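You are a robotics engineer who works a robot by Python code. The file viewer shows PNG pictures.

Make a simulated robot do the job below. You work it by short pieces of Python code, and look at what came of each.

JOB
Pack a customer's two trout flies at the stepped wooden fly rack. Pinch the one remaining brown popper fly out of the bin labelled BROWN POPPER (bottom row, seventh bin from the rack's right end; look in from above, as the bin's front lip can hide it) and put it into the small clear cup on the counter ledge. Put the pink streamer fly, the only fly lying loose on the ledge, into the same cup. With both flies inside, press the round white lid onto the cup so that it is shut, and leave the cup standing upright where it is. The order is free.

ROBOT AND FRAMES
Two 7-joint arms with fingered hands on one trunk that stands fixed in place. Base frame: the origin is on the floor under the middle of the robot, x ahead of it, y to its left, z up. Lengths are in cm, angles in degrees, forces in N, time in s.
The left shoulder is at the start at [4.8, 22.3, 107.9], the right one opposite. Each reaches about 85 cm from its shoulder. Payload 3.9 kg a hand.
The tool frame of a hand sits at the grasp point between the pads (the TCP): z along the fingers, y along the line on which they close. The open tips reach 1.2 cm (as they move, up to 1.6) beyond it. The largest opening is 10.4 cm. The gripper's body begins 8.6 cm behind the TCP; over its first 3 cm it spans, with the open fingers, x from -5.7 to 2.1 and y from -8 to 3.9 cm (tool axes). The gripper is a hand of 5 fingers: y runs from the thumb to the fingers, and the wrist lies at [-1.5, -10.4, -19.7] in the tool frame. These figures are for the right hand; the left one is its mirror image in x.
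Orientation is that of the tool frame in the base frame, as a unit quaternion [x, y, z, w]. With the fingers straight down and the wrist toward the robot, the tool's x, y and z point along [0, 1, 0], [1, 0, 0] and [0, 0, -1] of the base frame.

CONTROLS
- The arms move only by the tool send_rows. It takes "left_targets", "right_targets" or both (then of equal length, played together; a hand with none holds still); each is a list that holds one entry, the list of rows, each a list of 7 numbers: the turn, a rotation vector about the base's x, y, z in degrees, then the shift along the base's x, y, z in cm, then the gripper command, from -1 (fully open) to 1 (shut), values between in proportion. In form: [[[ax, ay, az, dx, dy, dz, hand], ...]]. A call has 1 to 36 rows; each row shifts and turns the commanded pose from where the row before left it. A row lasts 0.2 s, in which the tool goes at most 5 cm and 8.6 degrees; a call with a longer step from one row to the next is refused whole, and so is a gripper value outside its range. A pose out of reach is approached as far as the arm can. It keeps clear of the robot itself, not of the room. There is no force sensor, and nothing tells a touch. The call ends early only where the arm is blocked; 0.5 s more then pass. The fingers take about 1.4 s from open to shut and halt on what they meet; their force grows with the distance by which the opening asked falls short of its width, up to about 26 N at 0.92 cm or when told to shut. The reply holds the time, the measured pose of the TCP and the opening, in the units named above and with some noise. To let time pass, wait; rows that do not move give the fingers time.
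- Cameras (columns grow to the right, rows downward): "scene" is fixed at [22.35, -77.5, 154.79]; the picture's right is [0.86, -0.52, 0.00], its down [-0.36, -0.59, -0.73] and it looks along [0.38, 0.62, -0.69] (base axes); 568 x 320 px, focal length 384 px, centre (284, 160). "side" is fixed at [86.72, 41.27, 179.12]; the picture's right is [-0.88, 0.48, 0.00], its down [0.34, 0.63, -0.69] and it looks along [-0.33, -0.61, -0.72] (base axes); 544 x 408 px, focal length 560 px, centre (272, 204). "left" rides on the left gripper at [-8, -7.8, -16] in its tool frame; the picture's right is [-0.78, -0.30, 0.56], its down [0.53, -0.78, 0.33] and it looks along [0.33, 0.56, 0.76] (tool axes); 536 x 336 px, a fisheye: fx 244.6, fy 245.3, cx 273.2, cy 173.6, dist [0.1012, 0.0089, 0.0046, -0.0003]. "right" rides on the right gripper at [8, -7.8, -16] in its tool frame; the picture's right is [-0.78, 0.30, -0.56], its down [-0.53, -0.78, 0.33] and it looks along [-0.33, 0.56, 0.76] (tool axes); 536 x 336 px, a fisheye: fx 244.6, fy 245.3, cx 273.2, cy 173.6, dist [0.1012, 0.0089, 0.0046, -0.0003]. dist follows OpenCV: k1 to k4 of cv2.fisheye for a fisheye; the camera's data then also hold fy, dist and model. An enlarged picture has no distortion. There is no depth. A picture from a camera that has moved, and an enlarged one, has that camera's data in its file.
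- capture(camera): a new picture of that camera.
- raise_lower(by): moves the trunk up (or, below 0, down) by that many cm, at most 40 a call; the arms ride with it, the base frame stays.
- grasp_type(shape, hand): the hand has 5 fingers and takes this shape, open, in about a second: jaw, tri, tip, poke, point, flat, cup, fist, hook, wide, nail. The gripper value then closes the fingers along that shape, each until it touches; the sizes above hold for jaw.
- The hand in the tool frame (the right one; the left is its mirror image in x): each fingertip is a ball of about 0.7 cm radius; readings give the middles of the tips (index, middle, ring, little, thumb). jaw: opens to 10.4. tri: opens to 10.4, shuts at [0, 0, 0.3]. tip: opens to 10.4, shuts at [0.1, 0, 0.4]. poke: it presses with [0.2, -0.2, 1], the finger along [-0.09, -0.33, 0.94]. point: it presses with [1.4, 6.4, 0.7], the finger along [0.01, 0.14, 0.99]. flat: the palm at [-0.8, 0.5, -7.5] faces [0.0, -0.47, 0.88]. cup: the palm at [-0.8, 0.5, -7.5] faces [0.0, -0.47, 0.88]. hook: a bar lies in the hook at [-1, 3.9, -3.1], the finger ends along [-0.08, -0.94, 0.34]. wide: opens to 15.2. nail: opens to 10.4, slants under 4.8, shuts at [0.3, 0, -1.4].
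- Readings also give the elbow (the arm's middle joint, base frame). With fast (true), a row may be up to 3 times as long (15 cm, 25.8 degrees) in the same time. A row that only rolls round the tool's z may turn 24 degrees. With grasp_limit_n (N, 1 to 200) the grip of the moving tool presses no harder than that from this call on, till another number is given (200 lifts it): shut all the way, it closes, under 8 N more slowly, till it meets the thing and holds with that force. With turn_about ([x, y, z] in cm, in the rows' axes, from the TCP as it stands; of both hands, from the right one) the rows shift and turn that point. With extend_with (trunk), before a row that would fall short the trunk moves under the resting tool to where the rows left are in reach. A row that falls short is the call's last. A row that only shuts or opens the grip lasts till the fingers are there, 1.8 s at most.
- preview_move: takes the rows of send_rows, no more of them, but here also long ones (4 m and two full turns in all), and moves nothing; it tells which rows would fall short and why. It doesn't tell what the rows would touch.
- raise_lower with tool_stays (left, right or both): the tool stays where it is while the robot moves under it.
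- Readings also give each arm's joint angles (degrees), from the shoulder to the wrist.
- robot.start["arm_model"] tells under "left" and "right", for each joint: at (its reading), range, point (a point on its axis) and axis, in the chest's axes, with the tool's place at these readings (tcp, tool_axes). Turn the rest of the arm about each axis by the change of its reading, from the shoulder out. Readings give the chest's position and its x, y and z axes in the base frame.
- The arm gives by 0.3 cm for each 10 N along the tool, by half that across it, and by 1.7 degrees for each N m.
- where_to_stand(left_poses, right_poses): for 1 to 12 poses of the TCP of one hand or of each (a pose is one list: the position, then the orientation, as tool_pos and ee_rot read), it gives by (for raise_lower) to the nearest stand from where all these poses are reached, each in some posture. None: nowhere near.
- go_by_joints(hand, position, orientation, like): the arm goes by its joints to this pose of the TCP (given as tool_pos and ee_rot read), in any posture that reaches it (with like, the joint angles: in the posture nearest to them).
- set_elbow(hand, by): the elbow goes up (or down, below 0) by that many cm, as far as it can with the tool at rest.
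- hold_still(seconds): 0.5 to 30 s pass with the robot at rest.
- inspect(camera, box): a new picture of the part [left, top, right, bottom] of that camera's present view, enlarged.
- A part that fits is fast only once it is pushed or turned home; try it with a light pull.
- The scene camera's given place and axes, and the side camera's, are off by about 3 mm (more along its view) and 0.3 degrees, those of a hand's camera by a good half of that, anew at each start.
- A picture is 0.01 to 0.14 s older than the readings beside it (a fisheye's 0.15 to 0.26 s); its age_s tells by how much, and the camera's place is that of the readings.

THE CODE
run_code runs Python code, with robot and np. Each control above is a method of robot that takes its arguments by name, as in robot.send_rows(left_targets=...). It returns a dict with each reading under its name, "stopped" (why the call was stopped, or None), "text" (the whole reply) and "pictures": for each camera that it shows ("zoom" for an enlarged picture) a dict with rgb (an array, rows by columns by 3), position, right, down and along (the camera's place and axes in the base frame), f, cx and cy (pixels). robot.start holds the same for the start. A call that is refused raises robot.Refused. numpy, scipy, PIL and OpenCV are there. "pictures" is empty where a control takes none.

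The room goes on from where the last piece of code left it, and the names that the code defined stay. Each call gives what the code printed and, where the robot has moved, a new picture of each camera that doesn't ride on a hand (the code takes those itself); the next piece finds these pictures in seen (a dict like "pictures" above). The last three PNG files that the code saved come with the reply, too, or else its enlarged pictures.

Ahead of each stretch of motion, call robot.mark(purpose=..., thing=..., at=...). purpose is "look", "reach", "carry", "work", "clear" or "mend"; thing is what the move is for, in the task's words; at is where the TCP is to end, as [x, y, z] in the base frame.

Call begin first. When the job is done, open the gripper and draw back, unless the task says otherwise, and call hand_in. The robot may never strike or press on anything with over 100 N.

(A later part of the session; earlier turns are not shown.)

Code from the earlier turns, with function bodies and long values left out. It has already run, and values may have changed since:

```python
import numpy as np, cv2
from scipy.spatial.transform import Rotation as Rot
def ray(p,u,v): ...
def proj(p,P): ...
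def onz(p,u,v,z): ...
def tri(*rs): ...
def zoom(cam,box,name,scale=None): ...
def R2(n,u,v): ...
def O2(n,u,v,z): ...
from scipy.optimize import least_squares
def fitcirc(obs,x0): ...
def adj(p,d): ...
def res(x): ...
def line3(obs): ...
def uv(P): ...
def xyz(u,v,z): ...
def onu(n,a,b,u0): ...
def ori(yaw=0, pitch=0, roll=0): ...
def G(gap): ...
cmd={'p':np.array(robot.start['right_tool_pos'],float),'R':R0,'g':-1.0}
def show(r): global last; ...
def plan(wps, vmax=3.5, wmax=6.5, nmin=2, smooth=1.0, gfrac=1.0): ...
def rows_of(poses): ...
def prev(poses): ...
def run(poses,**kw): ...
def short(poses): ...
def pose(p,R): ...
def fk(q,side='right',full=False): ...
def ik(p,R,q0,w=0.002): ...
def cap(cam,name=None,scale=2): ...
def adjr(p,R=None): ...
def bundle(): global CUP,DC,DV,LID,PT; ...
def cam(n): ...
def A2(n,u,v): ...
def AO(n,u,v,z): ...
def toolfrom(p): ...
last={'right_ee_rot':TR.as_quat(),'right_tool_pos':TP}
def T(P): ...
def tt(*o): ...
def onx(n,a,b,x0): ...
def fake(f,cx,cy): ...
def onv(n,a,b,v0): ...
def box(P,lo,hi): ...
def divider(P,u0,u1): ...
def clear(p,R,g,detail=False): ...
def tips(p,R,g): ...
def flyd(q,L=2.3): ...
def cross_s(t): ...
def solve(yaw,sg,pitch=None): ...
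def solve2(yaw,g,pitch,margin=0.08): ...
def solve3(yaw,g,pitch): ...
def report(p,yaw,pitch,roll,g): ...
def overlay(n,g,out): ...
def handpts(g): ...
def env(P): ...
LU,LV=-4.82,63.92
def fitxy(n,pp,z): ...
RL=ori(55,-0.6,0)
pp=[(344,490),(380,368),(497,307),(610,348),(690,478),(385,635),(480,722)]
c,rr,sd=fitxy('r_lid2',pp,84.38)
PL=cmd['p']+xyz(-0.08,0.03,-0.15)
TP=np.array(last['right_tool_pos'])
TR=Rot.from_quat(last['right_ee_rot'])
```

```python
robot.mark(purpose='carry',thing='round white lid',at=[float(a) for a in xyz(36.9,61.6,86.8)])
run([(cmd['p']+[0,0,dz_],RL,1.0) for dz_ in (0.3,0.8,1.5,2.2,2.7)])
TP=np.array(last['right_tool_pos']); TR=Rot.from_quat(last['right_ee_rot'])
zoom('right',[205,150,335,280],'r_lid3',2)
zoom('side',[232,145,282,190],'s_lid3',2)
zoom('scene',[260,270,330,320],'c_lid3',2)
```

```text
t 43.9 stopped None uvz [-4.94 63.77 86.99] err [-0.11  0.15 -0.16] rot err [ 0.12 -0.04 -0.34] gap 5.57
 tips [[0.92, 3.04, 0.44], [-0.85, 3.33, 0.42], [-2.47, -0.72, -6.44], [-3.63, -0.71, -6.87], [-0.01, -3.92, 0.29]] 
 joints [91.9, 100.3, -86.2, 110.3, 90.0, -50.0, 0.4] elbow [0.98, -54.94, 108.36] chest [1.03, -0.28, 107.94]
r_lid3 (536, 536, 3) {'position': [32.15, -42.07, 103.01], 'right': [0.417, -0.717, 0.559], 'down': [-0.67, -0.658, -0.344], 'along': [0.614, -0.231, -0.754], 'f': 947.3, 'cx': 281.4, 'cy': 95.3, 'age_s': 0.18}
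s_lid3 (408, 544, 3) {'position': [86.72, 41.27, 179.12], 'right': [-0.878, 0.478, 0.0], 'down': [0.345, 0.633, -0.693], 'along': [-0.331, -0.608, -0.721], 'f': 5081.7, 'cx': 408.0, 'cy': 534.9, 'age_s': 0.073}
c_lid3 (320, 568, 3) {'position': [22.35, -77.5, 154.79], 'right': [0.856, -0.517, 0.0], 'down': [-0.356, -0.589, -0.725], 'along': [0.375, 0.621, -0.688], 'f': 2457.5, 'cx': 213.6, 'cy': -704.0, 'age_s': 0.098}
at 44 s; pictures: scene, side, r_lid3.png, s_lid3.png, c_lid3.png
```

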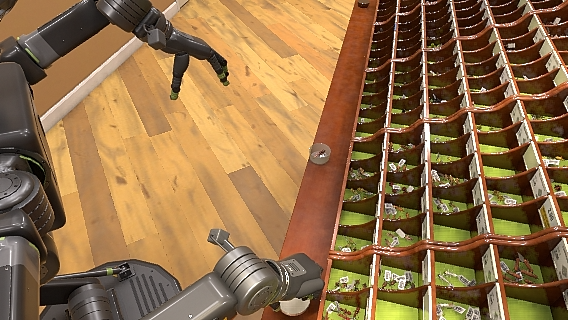

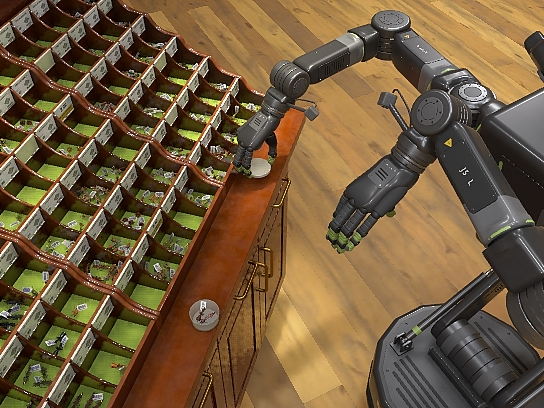

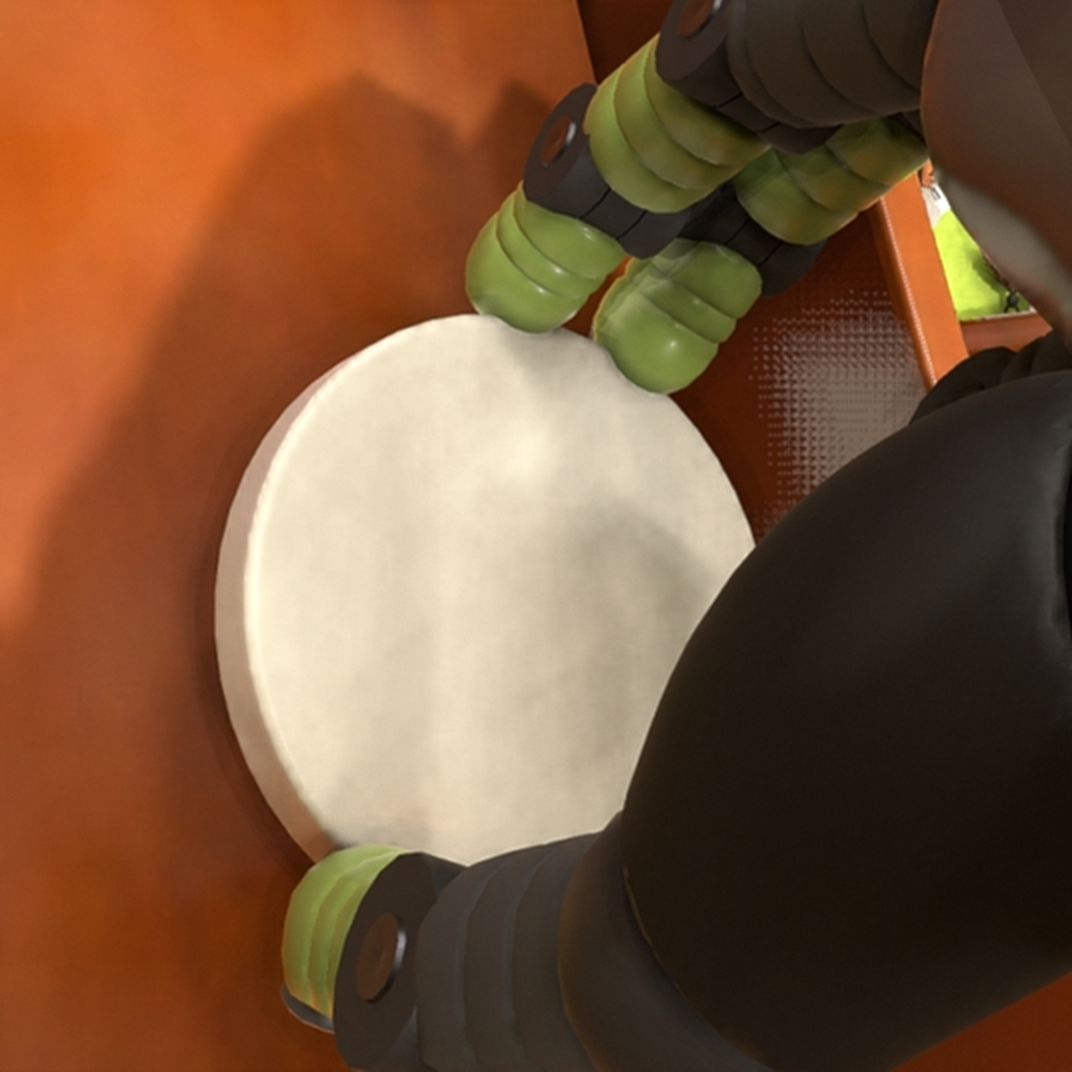

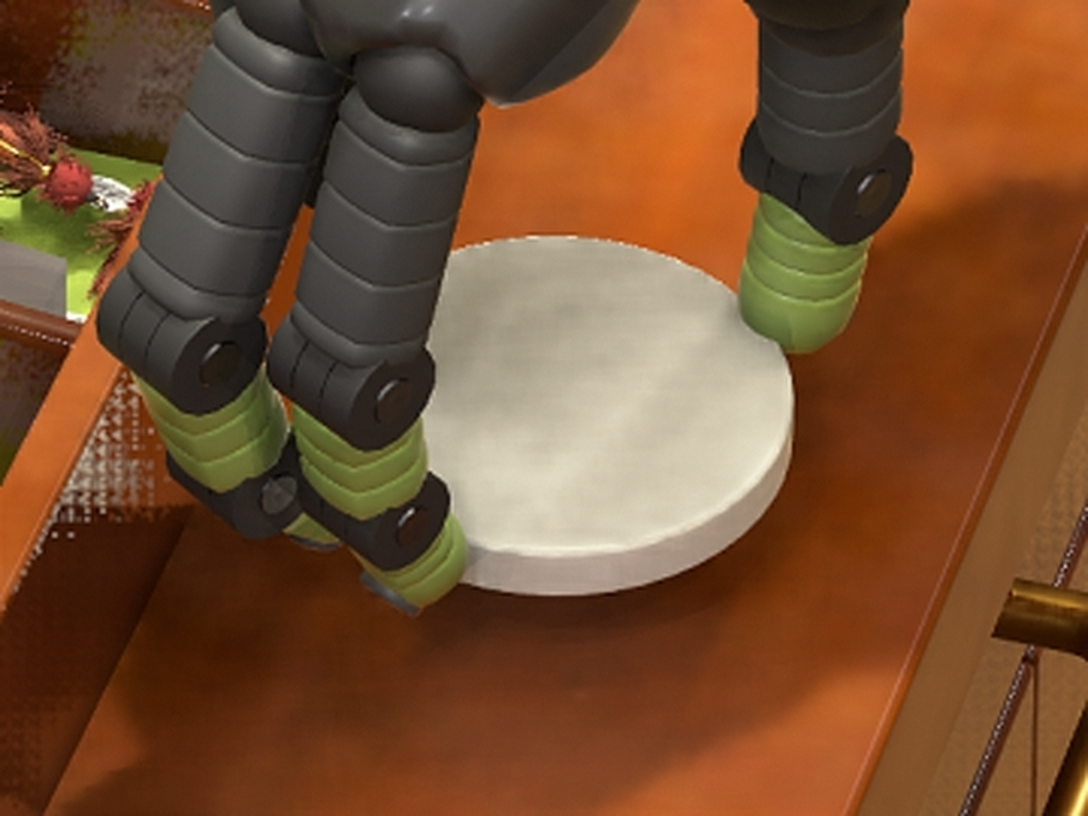

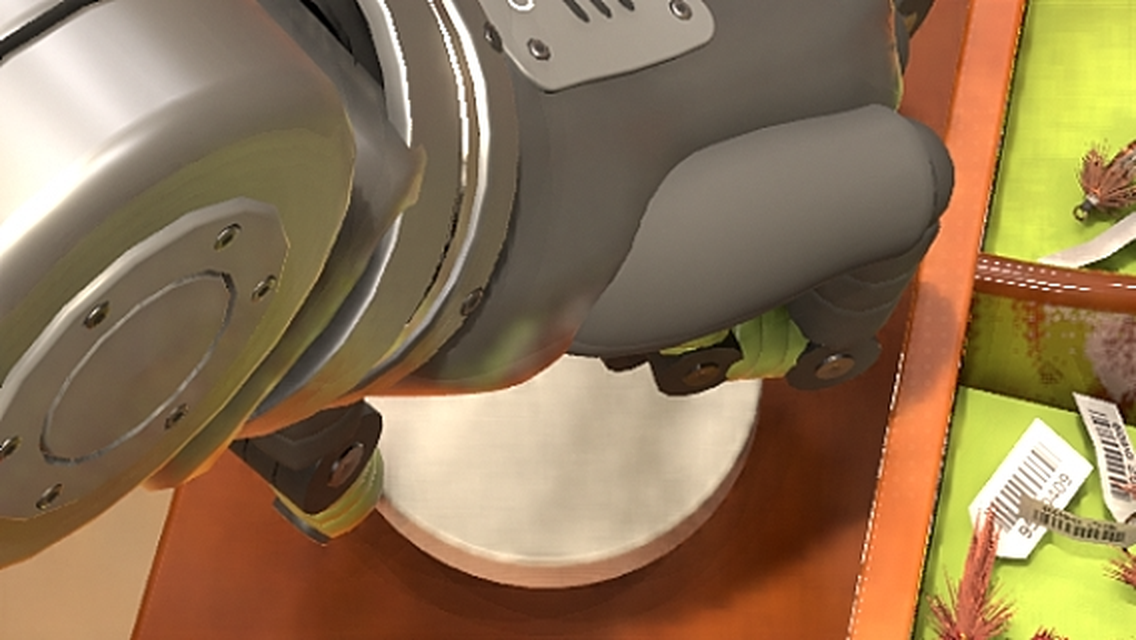

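```python
def fitlid(top,bot,c0,r=3.165,h=0.88,prior=None):
    def geo(x):
        n=np.array([x[3],x[4],1.]); n/=np.linalg.norm(n); return x[:3],n
    def rs(x):
        c,n=geo(x); o=[]
        for obs,off in ((top,0),(bot,h)):
            for im,pp in obs.items():
                w=1 if im[0]=='r' else 0.6
                for a,b in pp:
                    oo,d=A2(im,a,b); cc=c-off*n; P=oo+d*((cc-oo)@n)/(d@n); o.append(w*(np.linalg.norm(P-cc)-r))
        return o
    res_=least_squares(rs,[*c0,0,0]); c,n=geo(res_.x); return c,n,np.std(res_.fun)
top={'r_lid3':[(247,600),(265,480),(320,390),(390,337),(465,314),(690,418),(730,478),(755,542),(275,750),(330,835)],
's_lid3':[(460,250),(555,236),(660,252),(730,290),(793,395),(770,462),(690,525),(580,552),(490,548)],
'c_lid3':[(758,390),(735,470),(660,535),(560,562),(460,547),(395,508)]}
bot={'r_lid3':[(215,610),(228,510),(238,735),(300,848)],'s_lid3':[(570,595),(680,574),(765,510),(480,586)],'c_lid3':[(560,587),(470,574),(660,558),(400,532)]}
c,n,sd=fitlid(top,bot,TP); print(uv(c),'normal',np.degrees(uv(n)[:2]),sd,'tool',T(c),np.degrees(TR.inv().apply(n)[:2]))
c,n,sd=fitlid({'r_lid3':top['r_lid3']},{'r_lid3':bot['r_lid3']},TP); print(uv(c),'normal',np.degrees(uv(n)[:2]),sd,'tool',T(c))
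print(fitxy('r_lid3',top['r_lid3'],86.75))
```

```text
[-5.5  63.86 86.69] normal [-0.66 -1.03] 0.048374350874794775 tool [-0.41 -0.41  0.29] [ 0.57 -0.48]
[-5.54 64.03 86.38] normal [-2.13 -3.12] 0.020966664982980523 tool [-0.57 -0.35  0.6 ]
(array([-5.66, 63.84, 86.75]), np.float64(3.221), np.float64(0.017))
at 44 s; pictures: none, as the robot has not moved
```

```python
RC=ori(55,-0.6,0)
ps=plan([(xyz(0,63.2,89.2),RC,1.0),(xyz(34,61.5,89.3),RC,1.0),(xyz(37.26,61.28,88.9),RC,1.0)],vmax=3.8,smooth=0.7)+[(xyz(37.26,61.28,88.5),RC,1.0),(xyz(37.26,61.28,88.2),RC,1.0)]
s=short(ps); print(len(ps),s)
if s.startswith('every'):
    run(ps)
    TP=np.array(last['right_tool_pos']); TR=Rot.from_quat(last['right_ee_rot'])
    zoom('right',[195,150,335,290],'r_lid4',2)
    zoom('side',[180,287,230,338],'s_lid4',2)
    zoom('scene',[295,133,345,170],'c_lid4',2)
```

```text
17 every row is in reach
t 47.8 stopped None uvz [37.05 61.33 88.25] err [-0.21  0.05  0.05] rot err [ 0.12 -0.04 -0.34] gap 0.0
 tips [[0.88, 0.3, 0.42], [-0.93, 0.13, 0.31], [-2.46, -0.73, -5.78], [-3.65, -0.79, -6.51], [-0.01, -0.49, 0.26]] 
 joints [96.7, 30.6, -88.4, 68.5, 69.1, -58.1, 33.6] elbow [33.87, -37.23, 107.47] chest [0.88, -0.16, 108.45]
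r_lid4 (536, 536, 3) {'position': [60.29, -10.58, 104.05], 'right': [0.417, -0.717, 0.559], 'down': [-0.671, -0.658, -0.342], 'along': [0.613, -0.233, -0.755], 'f': 868.7, 'cx': 300.5, 'cy': 87.6, 'age_s': 0.179}
s_lid4 (408, 544, 3) {'position': [86.72, 41.27, 179.12], 'right': [-0.878, 0.478, 0.0], 'down': [0.345, 0.633, -0.693], 'along': [-0.331, -0.608, -0.721], 'f': 4483.9, 'cx': 808.0, 'cy': -664.0, 'age_s': 0.105}
c_lid4 (320, 568, 3) {'position': [22.35, -77.5, 154.79], 'right': [0.856, -0.517, 0.0], 'down': [-0.356, -0.589, -0.725], 'along': [0.375, 0.621, -0.688], 'f': 3321.0, 'cx': -27.4, 'cy': 233.5, 'age_s': 0.064}
at 48 s; pictures: scene, side, r_lid4.png, s_lid4.png, c_lid4.png
```

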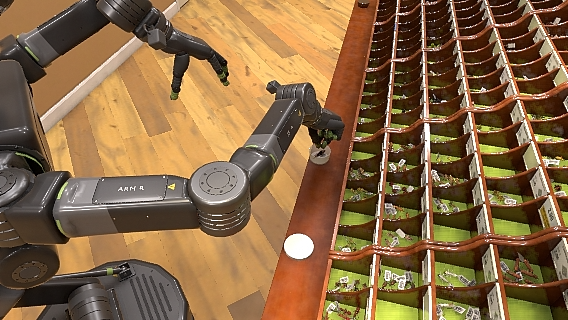

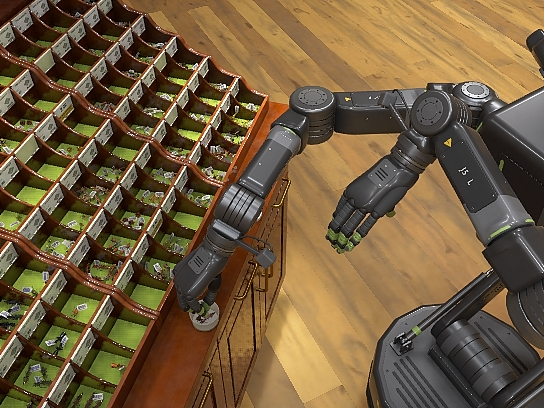

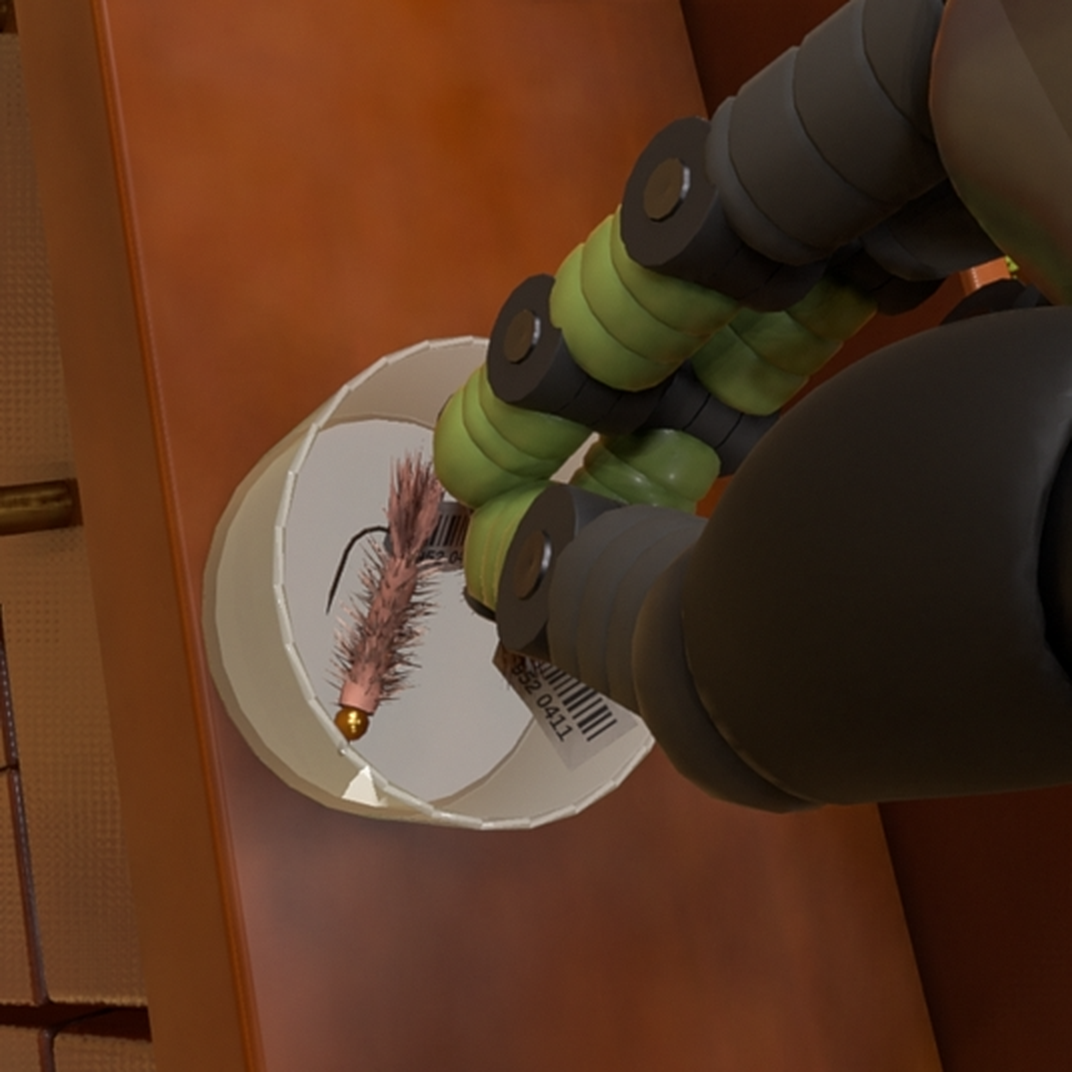

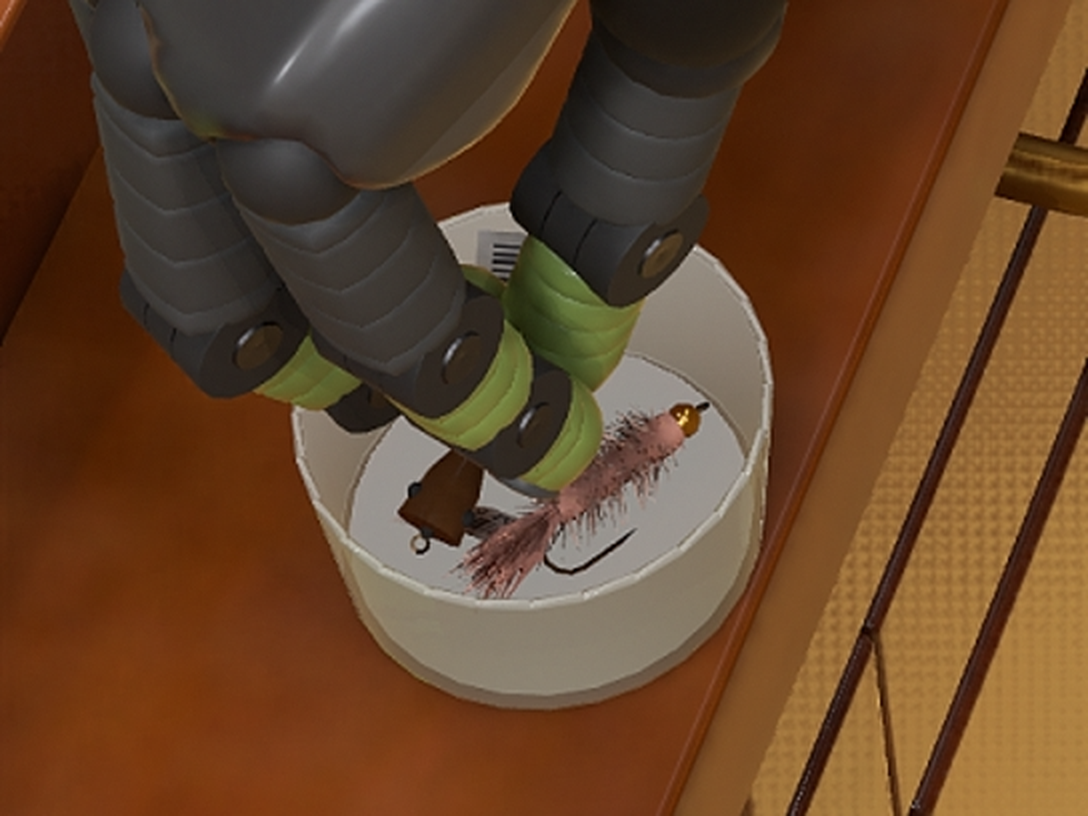

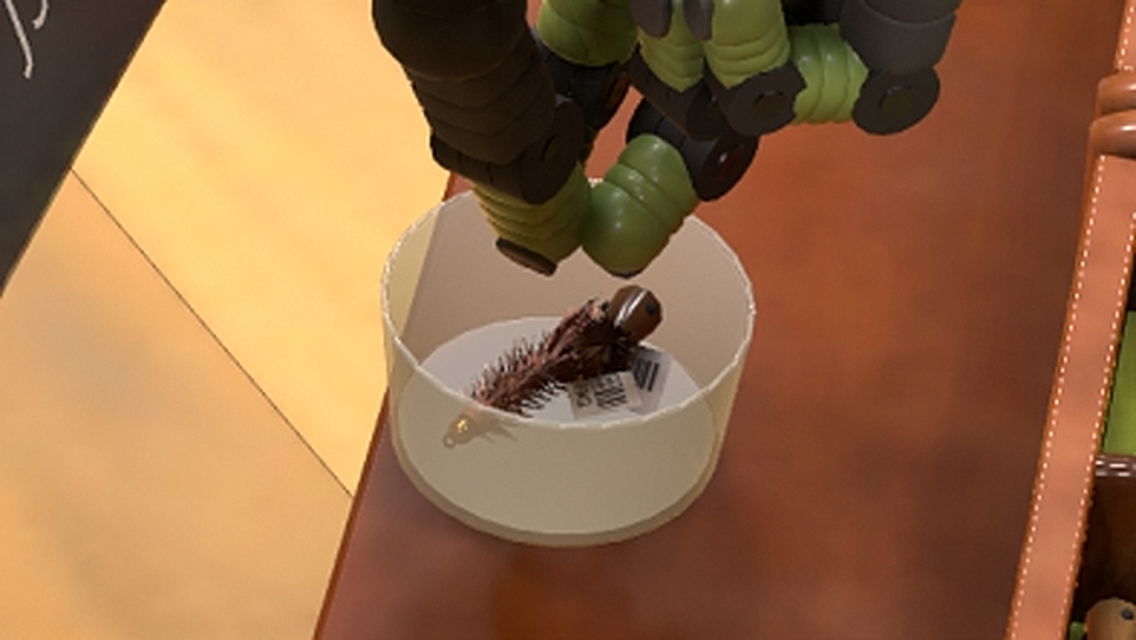

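```python
zoom('scene',[270,225,330,268],'c_lid5',2)
zoom('side',[210,185,270,240],'s_lid5',2)
cap('left')
```

```text
c_lid5 (320, 568, 3) {'position': [22.35, -77.5, 154.79], 'right': [0.856, -0.517, 0.0], 'down': [-0.356, -0.589, -0.725], 'along': [0.375, 0.621, -0.688], 'f': 2857.6, 'cx': 164.9, 'cy': -483.7, 'age_s': 0.064}
s_lid5 (408, 544, 3) {'position': [86.72, 41.27, 179.12], 'right': [-0.878, 0.478, 0.0], 'down': [0.345, 0.633, -0.693], 'along': [-0.331, -0.608, -0.721], 'f': 4157.8, 'cx': 509.4, 'cy': 140.9, 'age_s': 0.105}
at 48 s; pictures: c_lid5.png, s_lid5.png, left.png
```

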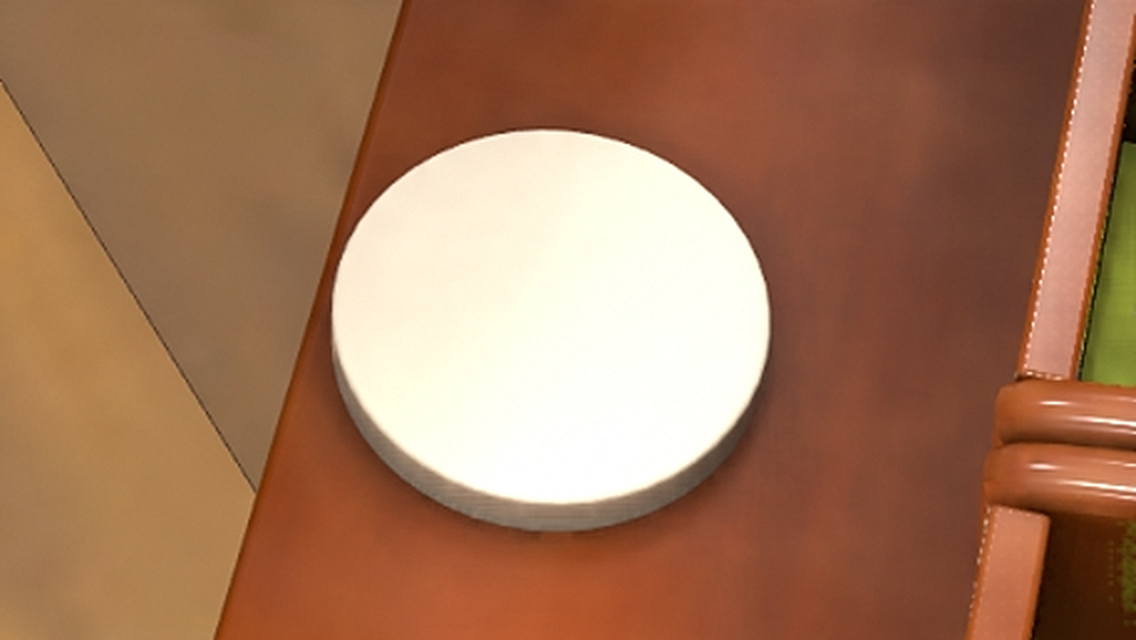

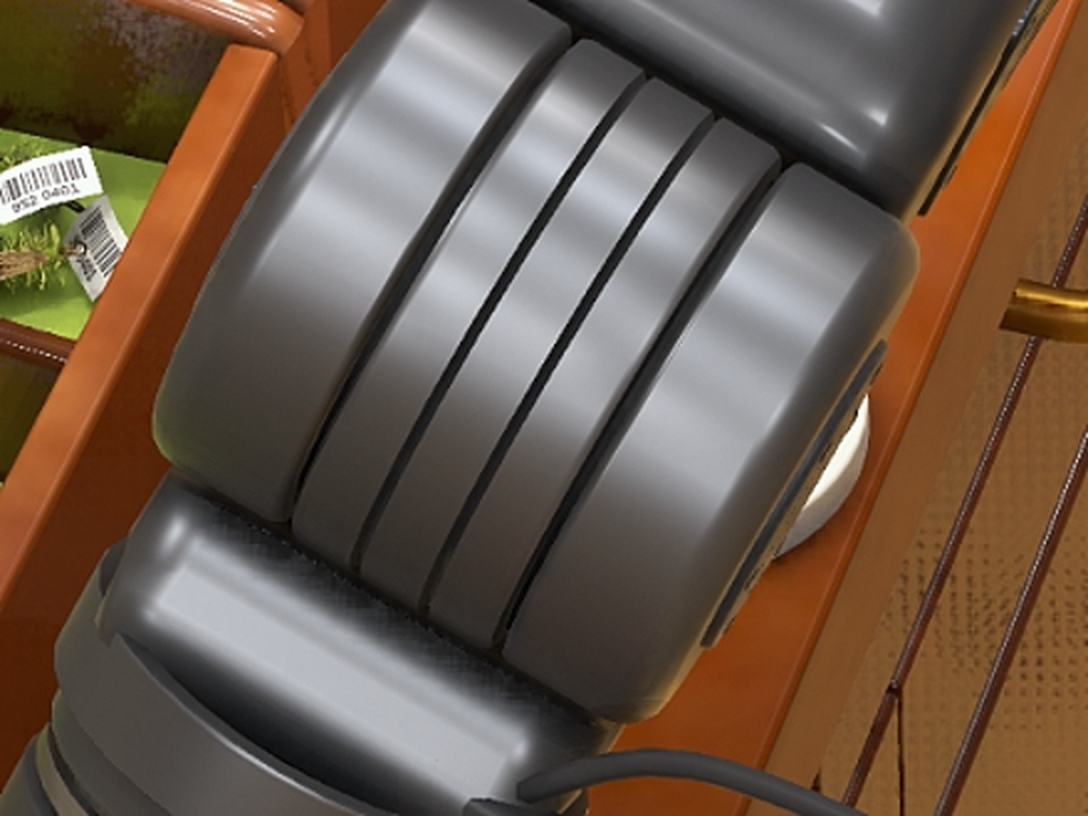

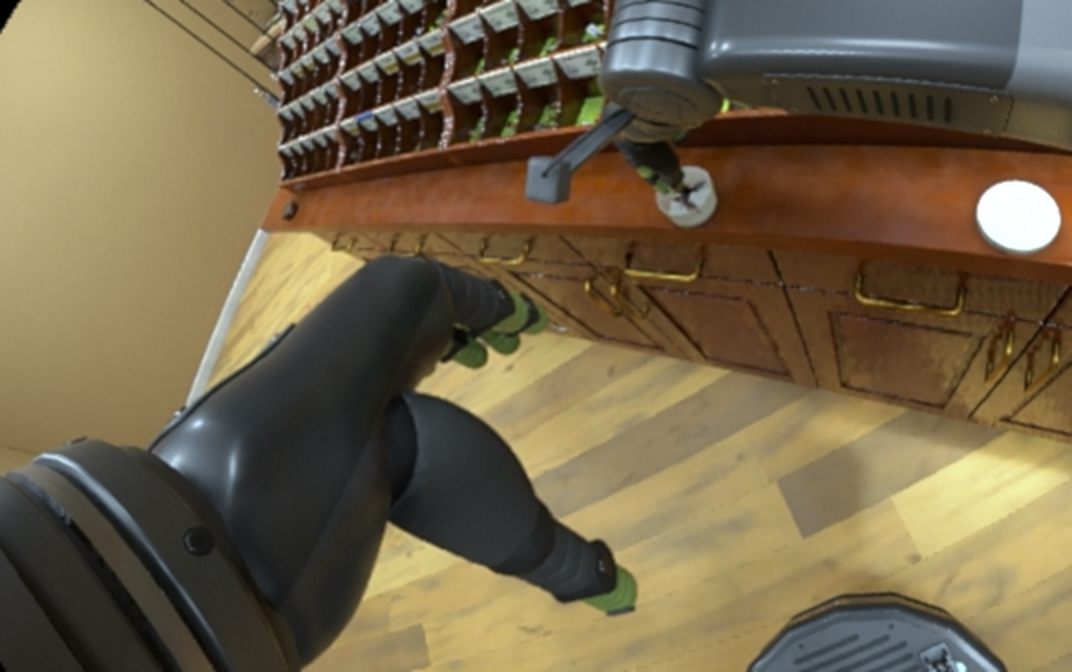

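```python
c,rr,sd=fitxy('c_lid5',[(333,315),(385,188),(548,129),(712,192),(770,320),(712,447),(560,503),(392,440)],84.38); print(c,rr,sd)
RL=ori(0,-3,0)
robot.mark(purpose='mend',thing='round white lid',at=[float(a) for a in xyz(c[0],61.6,84.5)])
ps=plan([(xyz(33,61.3,89.8),ori(48,-1,0),G(1.5)),(xyz(c[0]+2,61.6,89.0),RL,G(8.4)),(xyz(c[0],61.65,87.2),RL,G(8.4))],vmax=3.4,smooth=0.6)+[(xyz(c[0],61.65,z),RL,G(8.4)) for z in (86.7,86.3,86.1)]
s=short(ps); print(len(ps),s)
if s.startswith('every'):
    run(ps,grasp_limit_n=2)
    TP=np.array(last['right_tool_pos']); TR=Rot.from_quat(last['right_ee_rot'])
    for i in (0,1,4): print(uv(TP+TR.apply(last['right_fingertips'][i])))
    zoom('right',[180,130,360,310],'r_lid2',2)
    zoom('side',[205,180,270,240],'s_lid2',2)
    zoom('scene',[265,215,335,268],'c_lid2',2)
```

```text
[ 7.5  62.19 84.38] 3.178 0.01
15 every row is in reach
t 51.1 stopped None uvz [ 7.39 61.57 86.09] err [-0.11 -0.08 -0.01] rot err [-0.02  0.12  0.03] gap 8.49
 tips [[0.85, 4.88, 0.39], [-0.87, 4.82, 0.42], [-2.54, -0.7, -5.6], [-3.57, -0.86, -6.17], [-0.09, -5.01, 0.28]] 
 joints [95.9, 69.5, -93.6, 117.8, 47.1, -89.0, 95.2] elbow [17.93, -52.4, 107.57] chest [0.84, -0.3, 108.64]
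[ 8.24 66.46 85.95]
[ 6.52 66.4  85.92]
[ 7.3  56.58 85.55]
r_lid2 (536, 536, 3) {'position': [48.28, -26.54, 101.58], 'right': [-0.36, -0.736, 0.573], 'down': [-0.914, 0.157, -0.374], 'along': [0.185, -0.658, -0.73], 'f': 653.3, 'cx': 278.1, 'cy': 125.4, 'age_s': 0.192}
s_lid2 (408, 544, 3) {'position': [86.72, 41.27, 179.12], 'right': [-0.878, 0.478, 0.0], 'down': [0.345, 0.633, -0.693], 'along': [-0.331, -0.608, -0.721], 'f': 3811.3, 'cx': 506.6, 'cy': 163.2, 'age_s': 0.085}
c_lid2 (320, 568, 3) {'position': [22.35, -77.5, 154.79], 'right': [0.856, -0.517, 0.0], 'down': [-0.356, -0.589, -0.725], 'along': [0.375, 0.621, -0.688], 'f': 2318.4, 'cx': 187.4, 'cy': -332.1, 'age_s': 0.11}
at 51 s; pictures: scene, side, r_lid2.png, s_lid2.png, c_lid2.png
```

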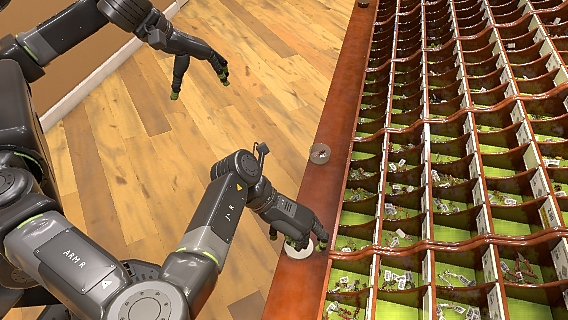

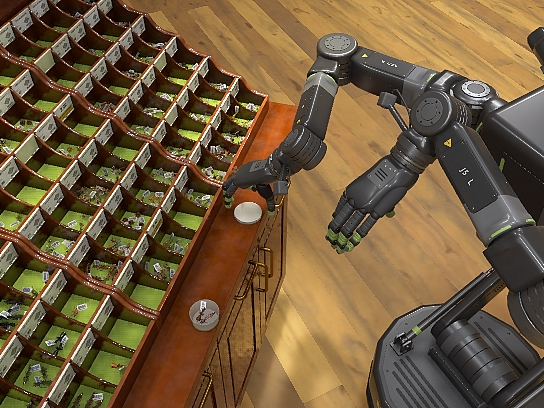

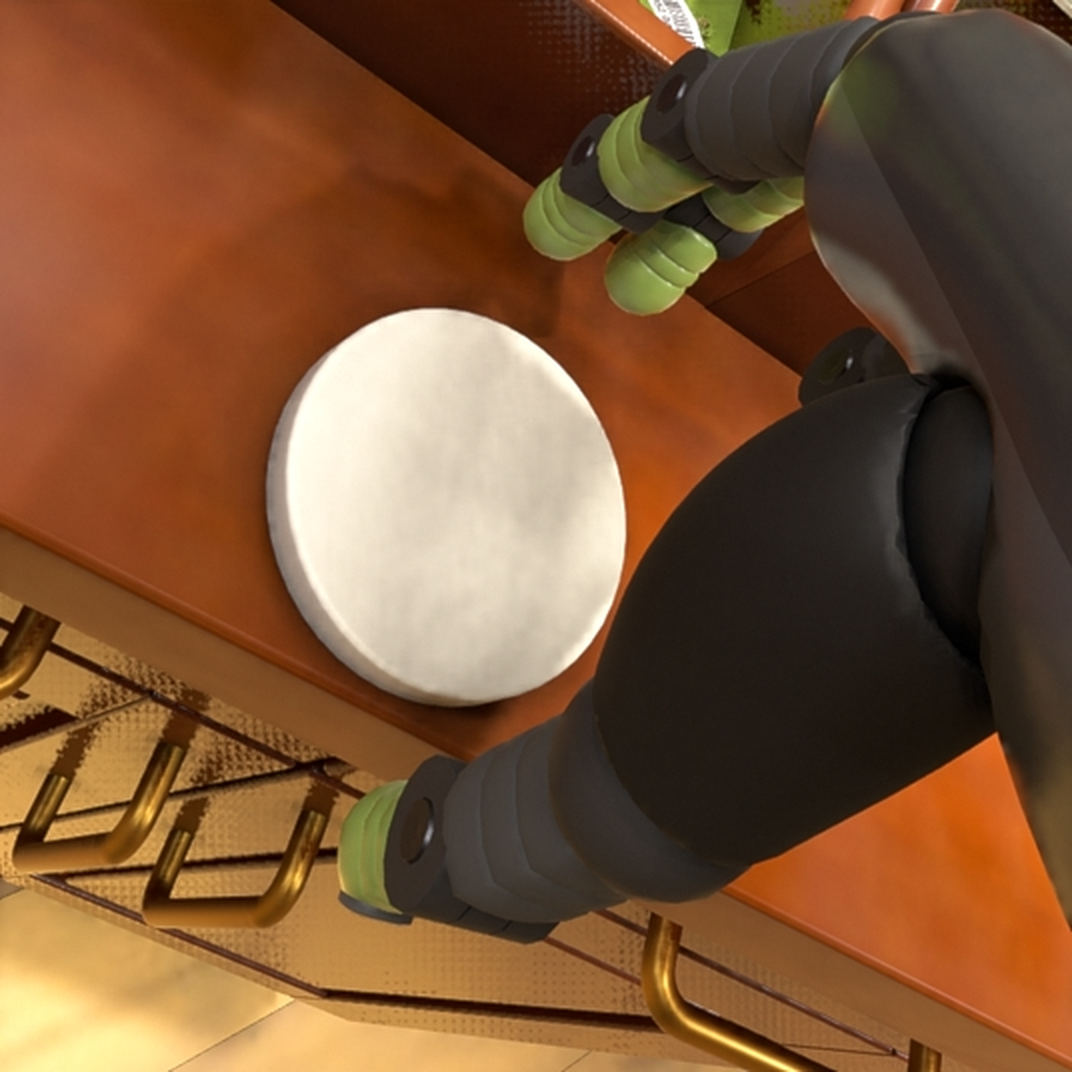

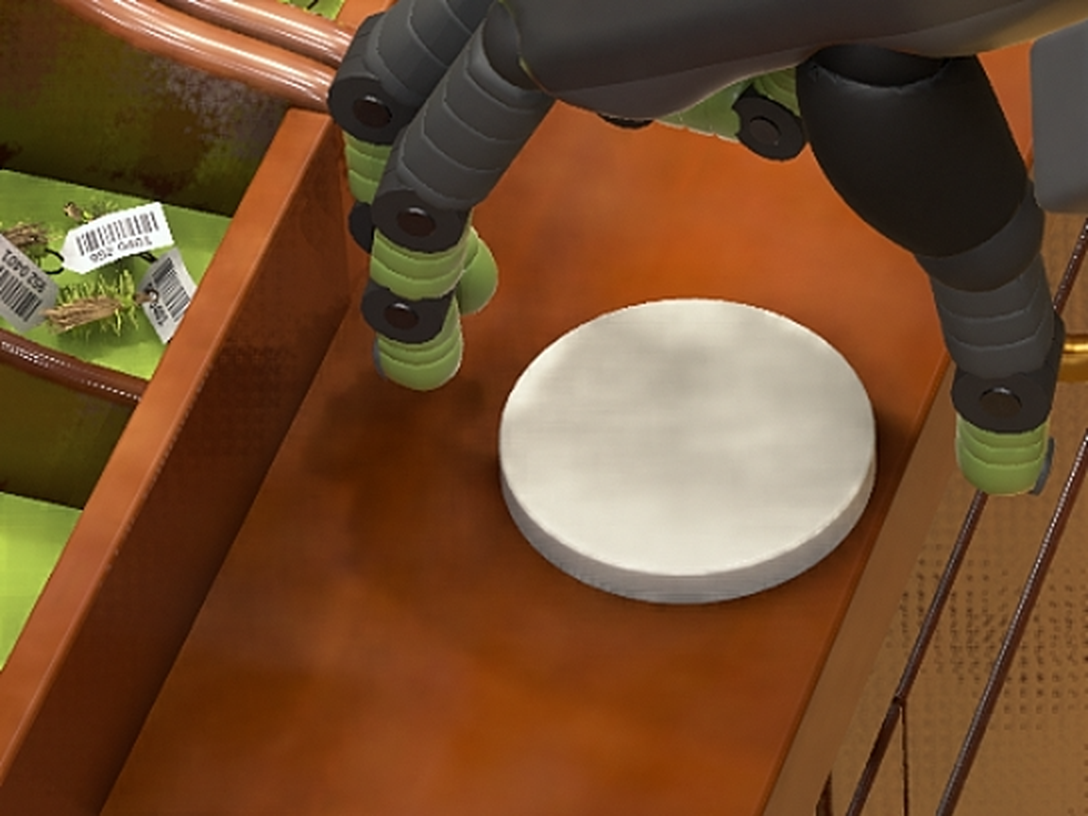

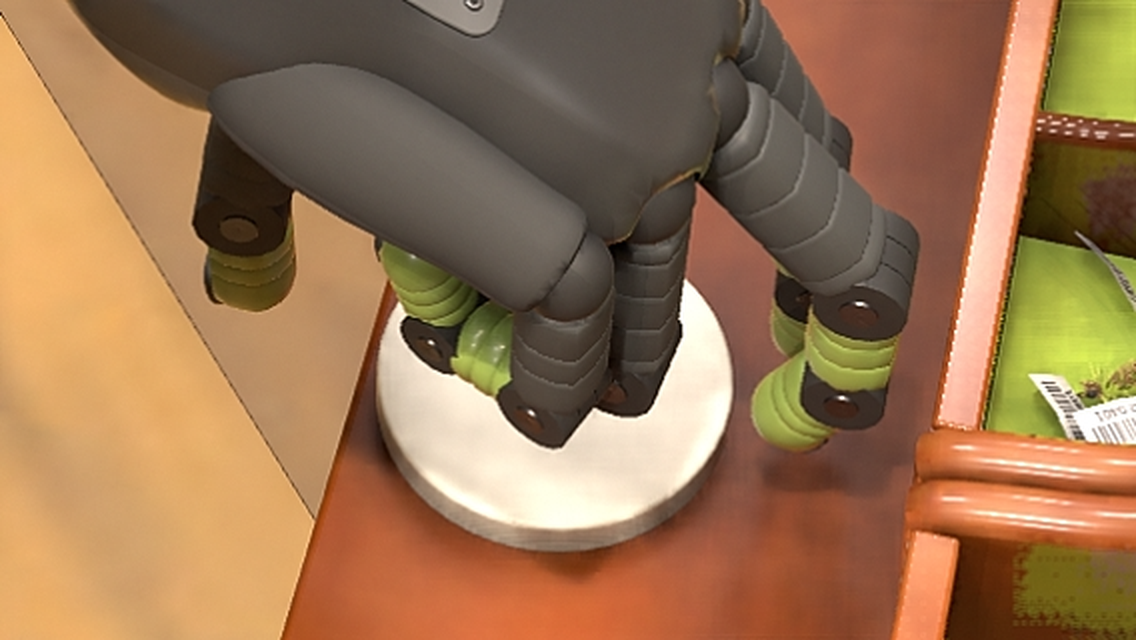

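```python
c2,rr,sd=fitxy('r_lid2',[(286,490),(320,362),(435,308),(555,360),(626,515),(585,650),(470,700),(345,640)],84.38); print(c2,rr,sd,T(xyz(*c2)))
c3,rr,sd=fitxy('s_lid2',[(501,440),(550,342),(695,298),(830,340),(876,435),(825,530),(685,575),(550,535)],84.38); print(c3,rr,sd)
uc=(2*c2[0]+c3[0]+c[0])/4
PL=xyz(uc+0.08,61.65,84.48)
run(plan([(PL,RL,G(8.4))],vmax=0.5))
TP=np.array(last['right_tool_pos']); TR=Rot.from_quat(last['right_ee_rot'])
for i in (0,1,4): print(uv(TP+TR.apply(last['right_fingertips'][i])))
zoom('right',[180,130,360,310],'r_lid2',2)
zoom('scene',[265,220,335,268],'c_lid2',2)
```

```text
[ 7.54 62.02 84.38] 3.135 0.018 [0.15 0.37 1.73]
[ 7.48 62.16 84.38] 3.208 0.023
t 52.4 stopped None uvz [ 7.45 61.72 84.34] err [-0.15  0.07 -0.14] rot err [-0.09 -0.03  0.07] gap 8.49
 tips [[0.85, 4.88, 0.39], [-0.87, 4.82, 0.42], [-2.54, -0.7, -5.6], [-3.57, -0.86, -6.17], [-0.09, -5.01, 0.28]] 
 joints [93.7, 69.2, -94.4, 117.5, 45.1, -87.5, 96.6] elbow [18.27, -52.26, 107.29] chest [0.83, -0.29, 108.64]
[ 8.3  66.62 84.21]
[ 6.58 66.56 84.18]
[ 7.35 56.74 83.79]
r_lid2 (536, 536, 3) {'position': [48.37, -26.44, 99.9], 'right': [-0.36, -0.736, 0.574], 'down': [-0.915, 0.157, -0.372], 'along': [0.184, -0.659, -0.729], 'f': 653.3, 'cx': 278.1, 'cy': 125.4, 'age_s': 0.18}
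c_lid2 (320, 568, 3) {'position': [22.35, -77.5, 154.79], 'right': [0.856, -0.517, 0.0], 'down': [-0.356, -0.589, -0.725], 'along': [0.375, 0.621, -0.688], 'f': 2559.9, 'cx': 177.3, 'cy': -400.0, 'age_s': 0.099}
at 52 s; pictures: scene, side, r_lid2.png, c_lid2.png
```

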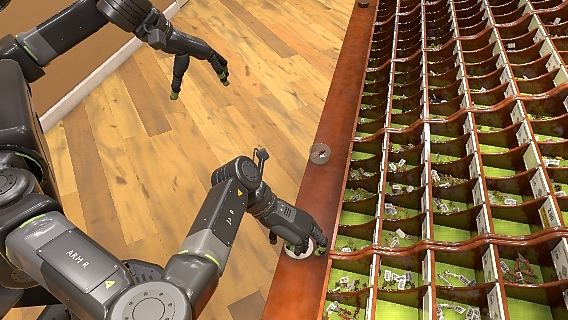

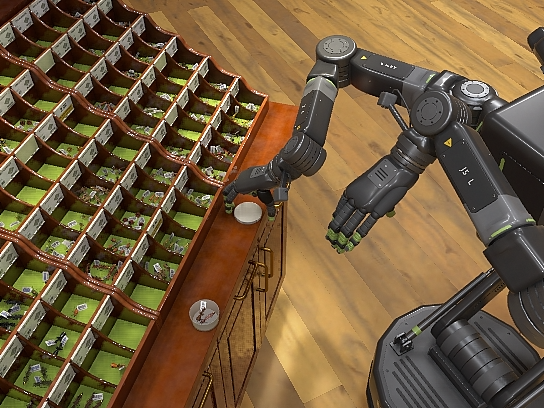

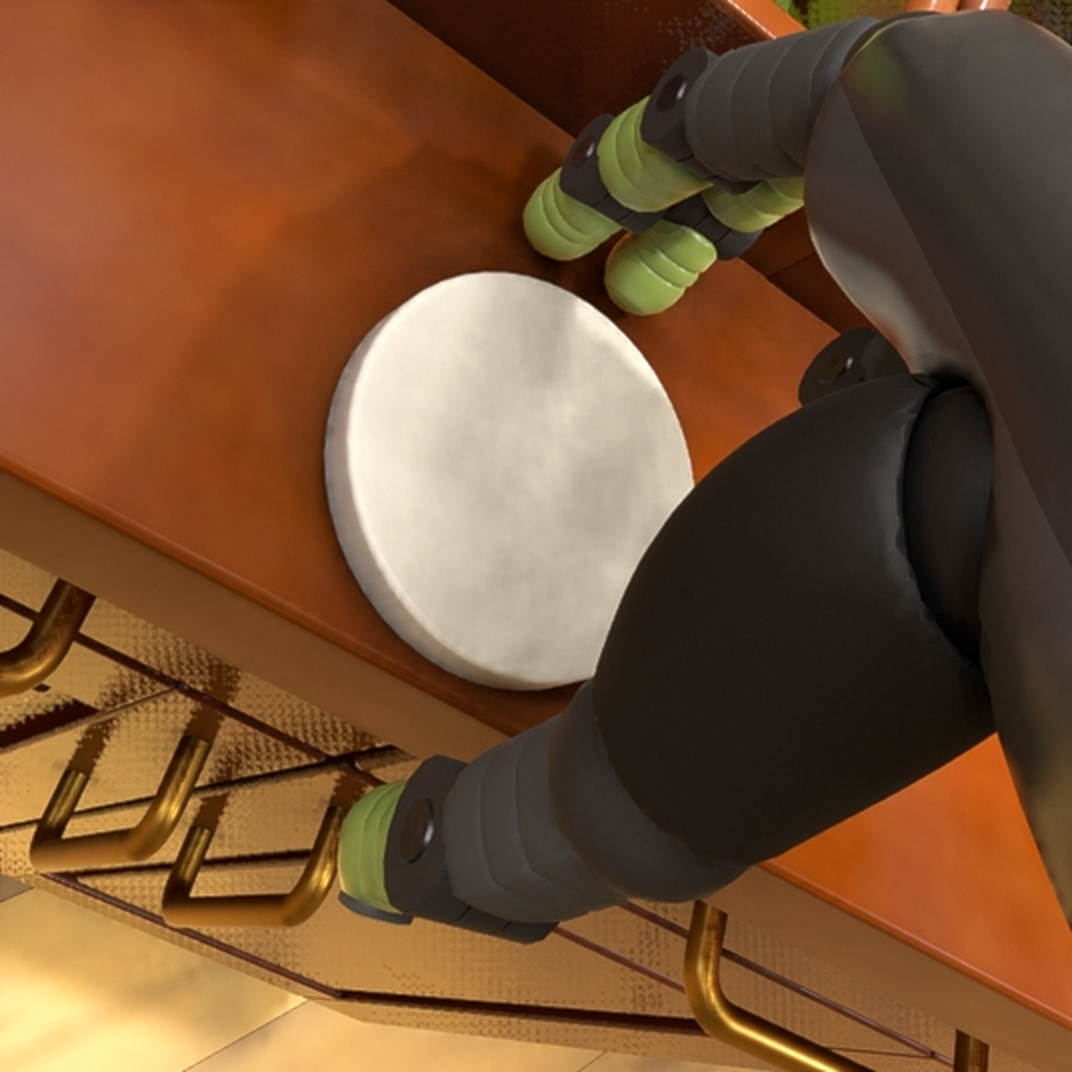

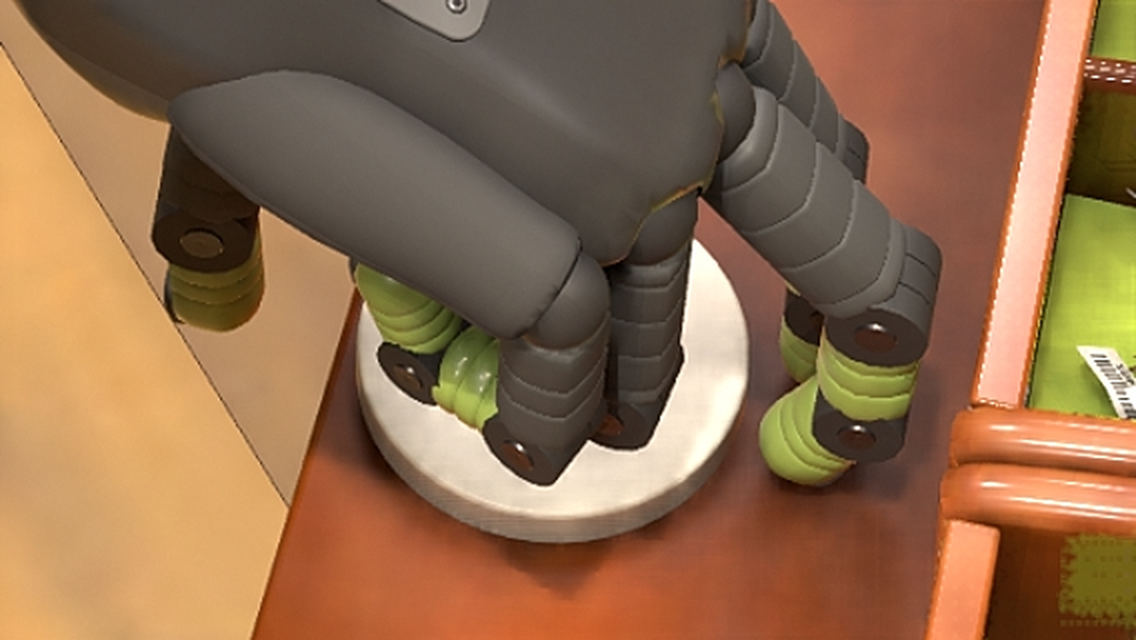

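```python
PL=cmd['p']+xyz(0.06,-0.15,0)
run([(PL,RL,G(8.0)),(PL,RL,G(7.4)),(PL,RL,G(6.9)),(PL,RL,1.0)],grasp_limit_n=2)
TP=np.array(last['right_tool_pos']); TR=Rot.from_quat(last['right_ee_rot'])
for i in (0,1,4): print(uv(TP+TR.apply(last['right_fingertips'][i])))
zoom('right',[205,150,335,280],'r_a',2)
PL=PL+[0,0,-0.35]
run([(PL+[0,0,0.15],RL,1.0),(PL,RL,1.0)])
TP=np.array(last['right_tool_pos']); TR=Rot.from_quat(last['right_ee_rot'])
for i in (0,1,4): print(uv(TP+TR.apply(last['right_fingertips'][i])))
zoom('right',[205,150,335,280],'r_b',2)
zoom('scene',[265,220,335,268],'c_lid2',2)
```

```text
t 54.7 stopped None uvz [ 7.45 61.64 84.6 ] err [-0.21  0.14  0.12] rot err [-0.3  -0.12  0.07] gap 6.18
 tips [[0.86, 3.79, 0.37], [-0.83, 3.92, 0.31], [-2.57, -0.59, -5.87], [-3.53, -0.84, -6.5], [0.03, -3.77, 0.23]] 
 joints [93.7, 69.1, -94.3, 117.6, 45.0, -87.7, 96.8] elbow [18.21, -52.36, 107.45] chest [0.82, -0.28, 108.64]
[ 8.31 65.44 84.45]
[ 6.62 65.57 84.52]
[ 7.47 57.89 84.15]
r_a (536, 536, 3) {'position': [48.27, -26.47, 100.01], 'right': [-0.361, -0.736, 0.572], 'down': [-0.914, 0.156, -0.375], 'along': [0.186, -0.658, -0.729], 'f': 947.3, 'cx': 281.4, 'cy': 95.3, 'age_s': 0.206}
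t 55.4 stopped None uvz [ 7.45 61.64 84.56] err [-0.21  0.14  0.43] rot err [-0.38 -0.53 -0.07] gap 6.12
 tips [[0.86, 3.79, 0.37], [-0.83, 3.92, 0.31], [-2.57, -0.59, -5.87], [-3.53, -0.84, -6.5], [0.03, -3.77, 0.23]] 
 joints [93.4, 69.2, -94.4, 117.7, 44.5, -87.6, 97.1] elbow [18.09, -51.98, 107.08] chest [0.75, -0.2, 108.61]
[ 8.3  65.45 84.43]
[ 6.61 65.57 84.5 ]
[ 7.48 57.89 84.09]
r_b (536, 536, 3) {'position': [48.27, -26.4, 99.86], 'right': [-0.363, -0.735, 0.573], 'down': [-0.912, 0.155, -0.38], 'along': [0.19, -0.66, -0.727], 'f': 947.3, 'cx': 281.4, 'cy': 95.3, 'age_s': 0.209}
c_lid2 (320, 568, 3) {'position': [22.35, -77.5, 154.79], 'right': [0.856, -0.517, 0.0], 'down': [-0.356, -0.589, -0.725], 'along': [0.375, 0.621, -0.688], 'f': 2559.9, 'cx': 177.3, 'cy': -400.0, 'age_s': 0.094}
at 55 s; pictures: scene, side, r_a.png, r_b.png, c_lid2.png
```

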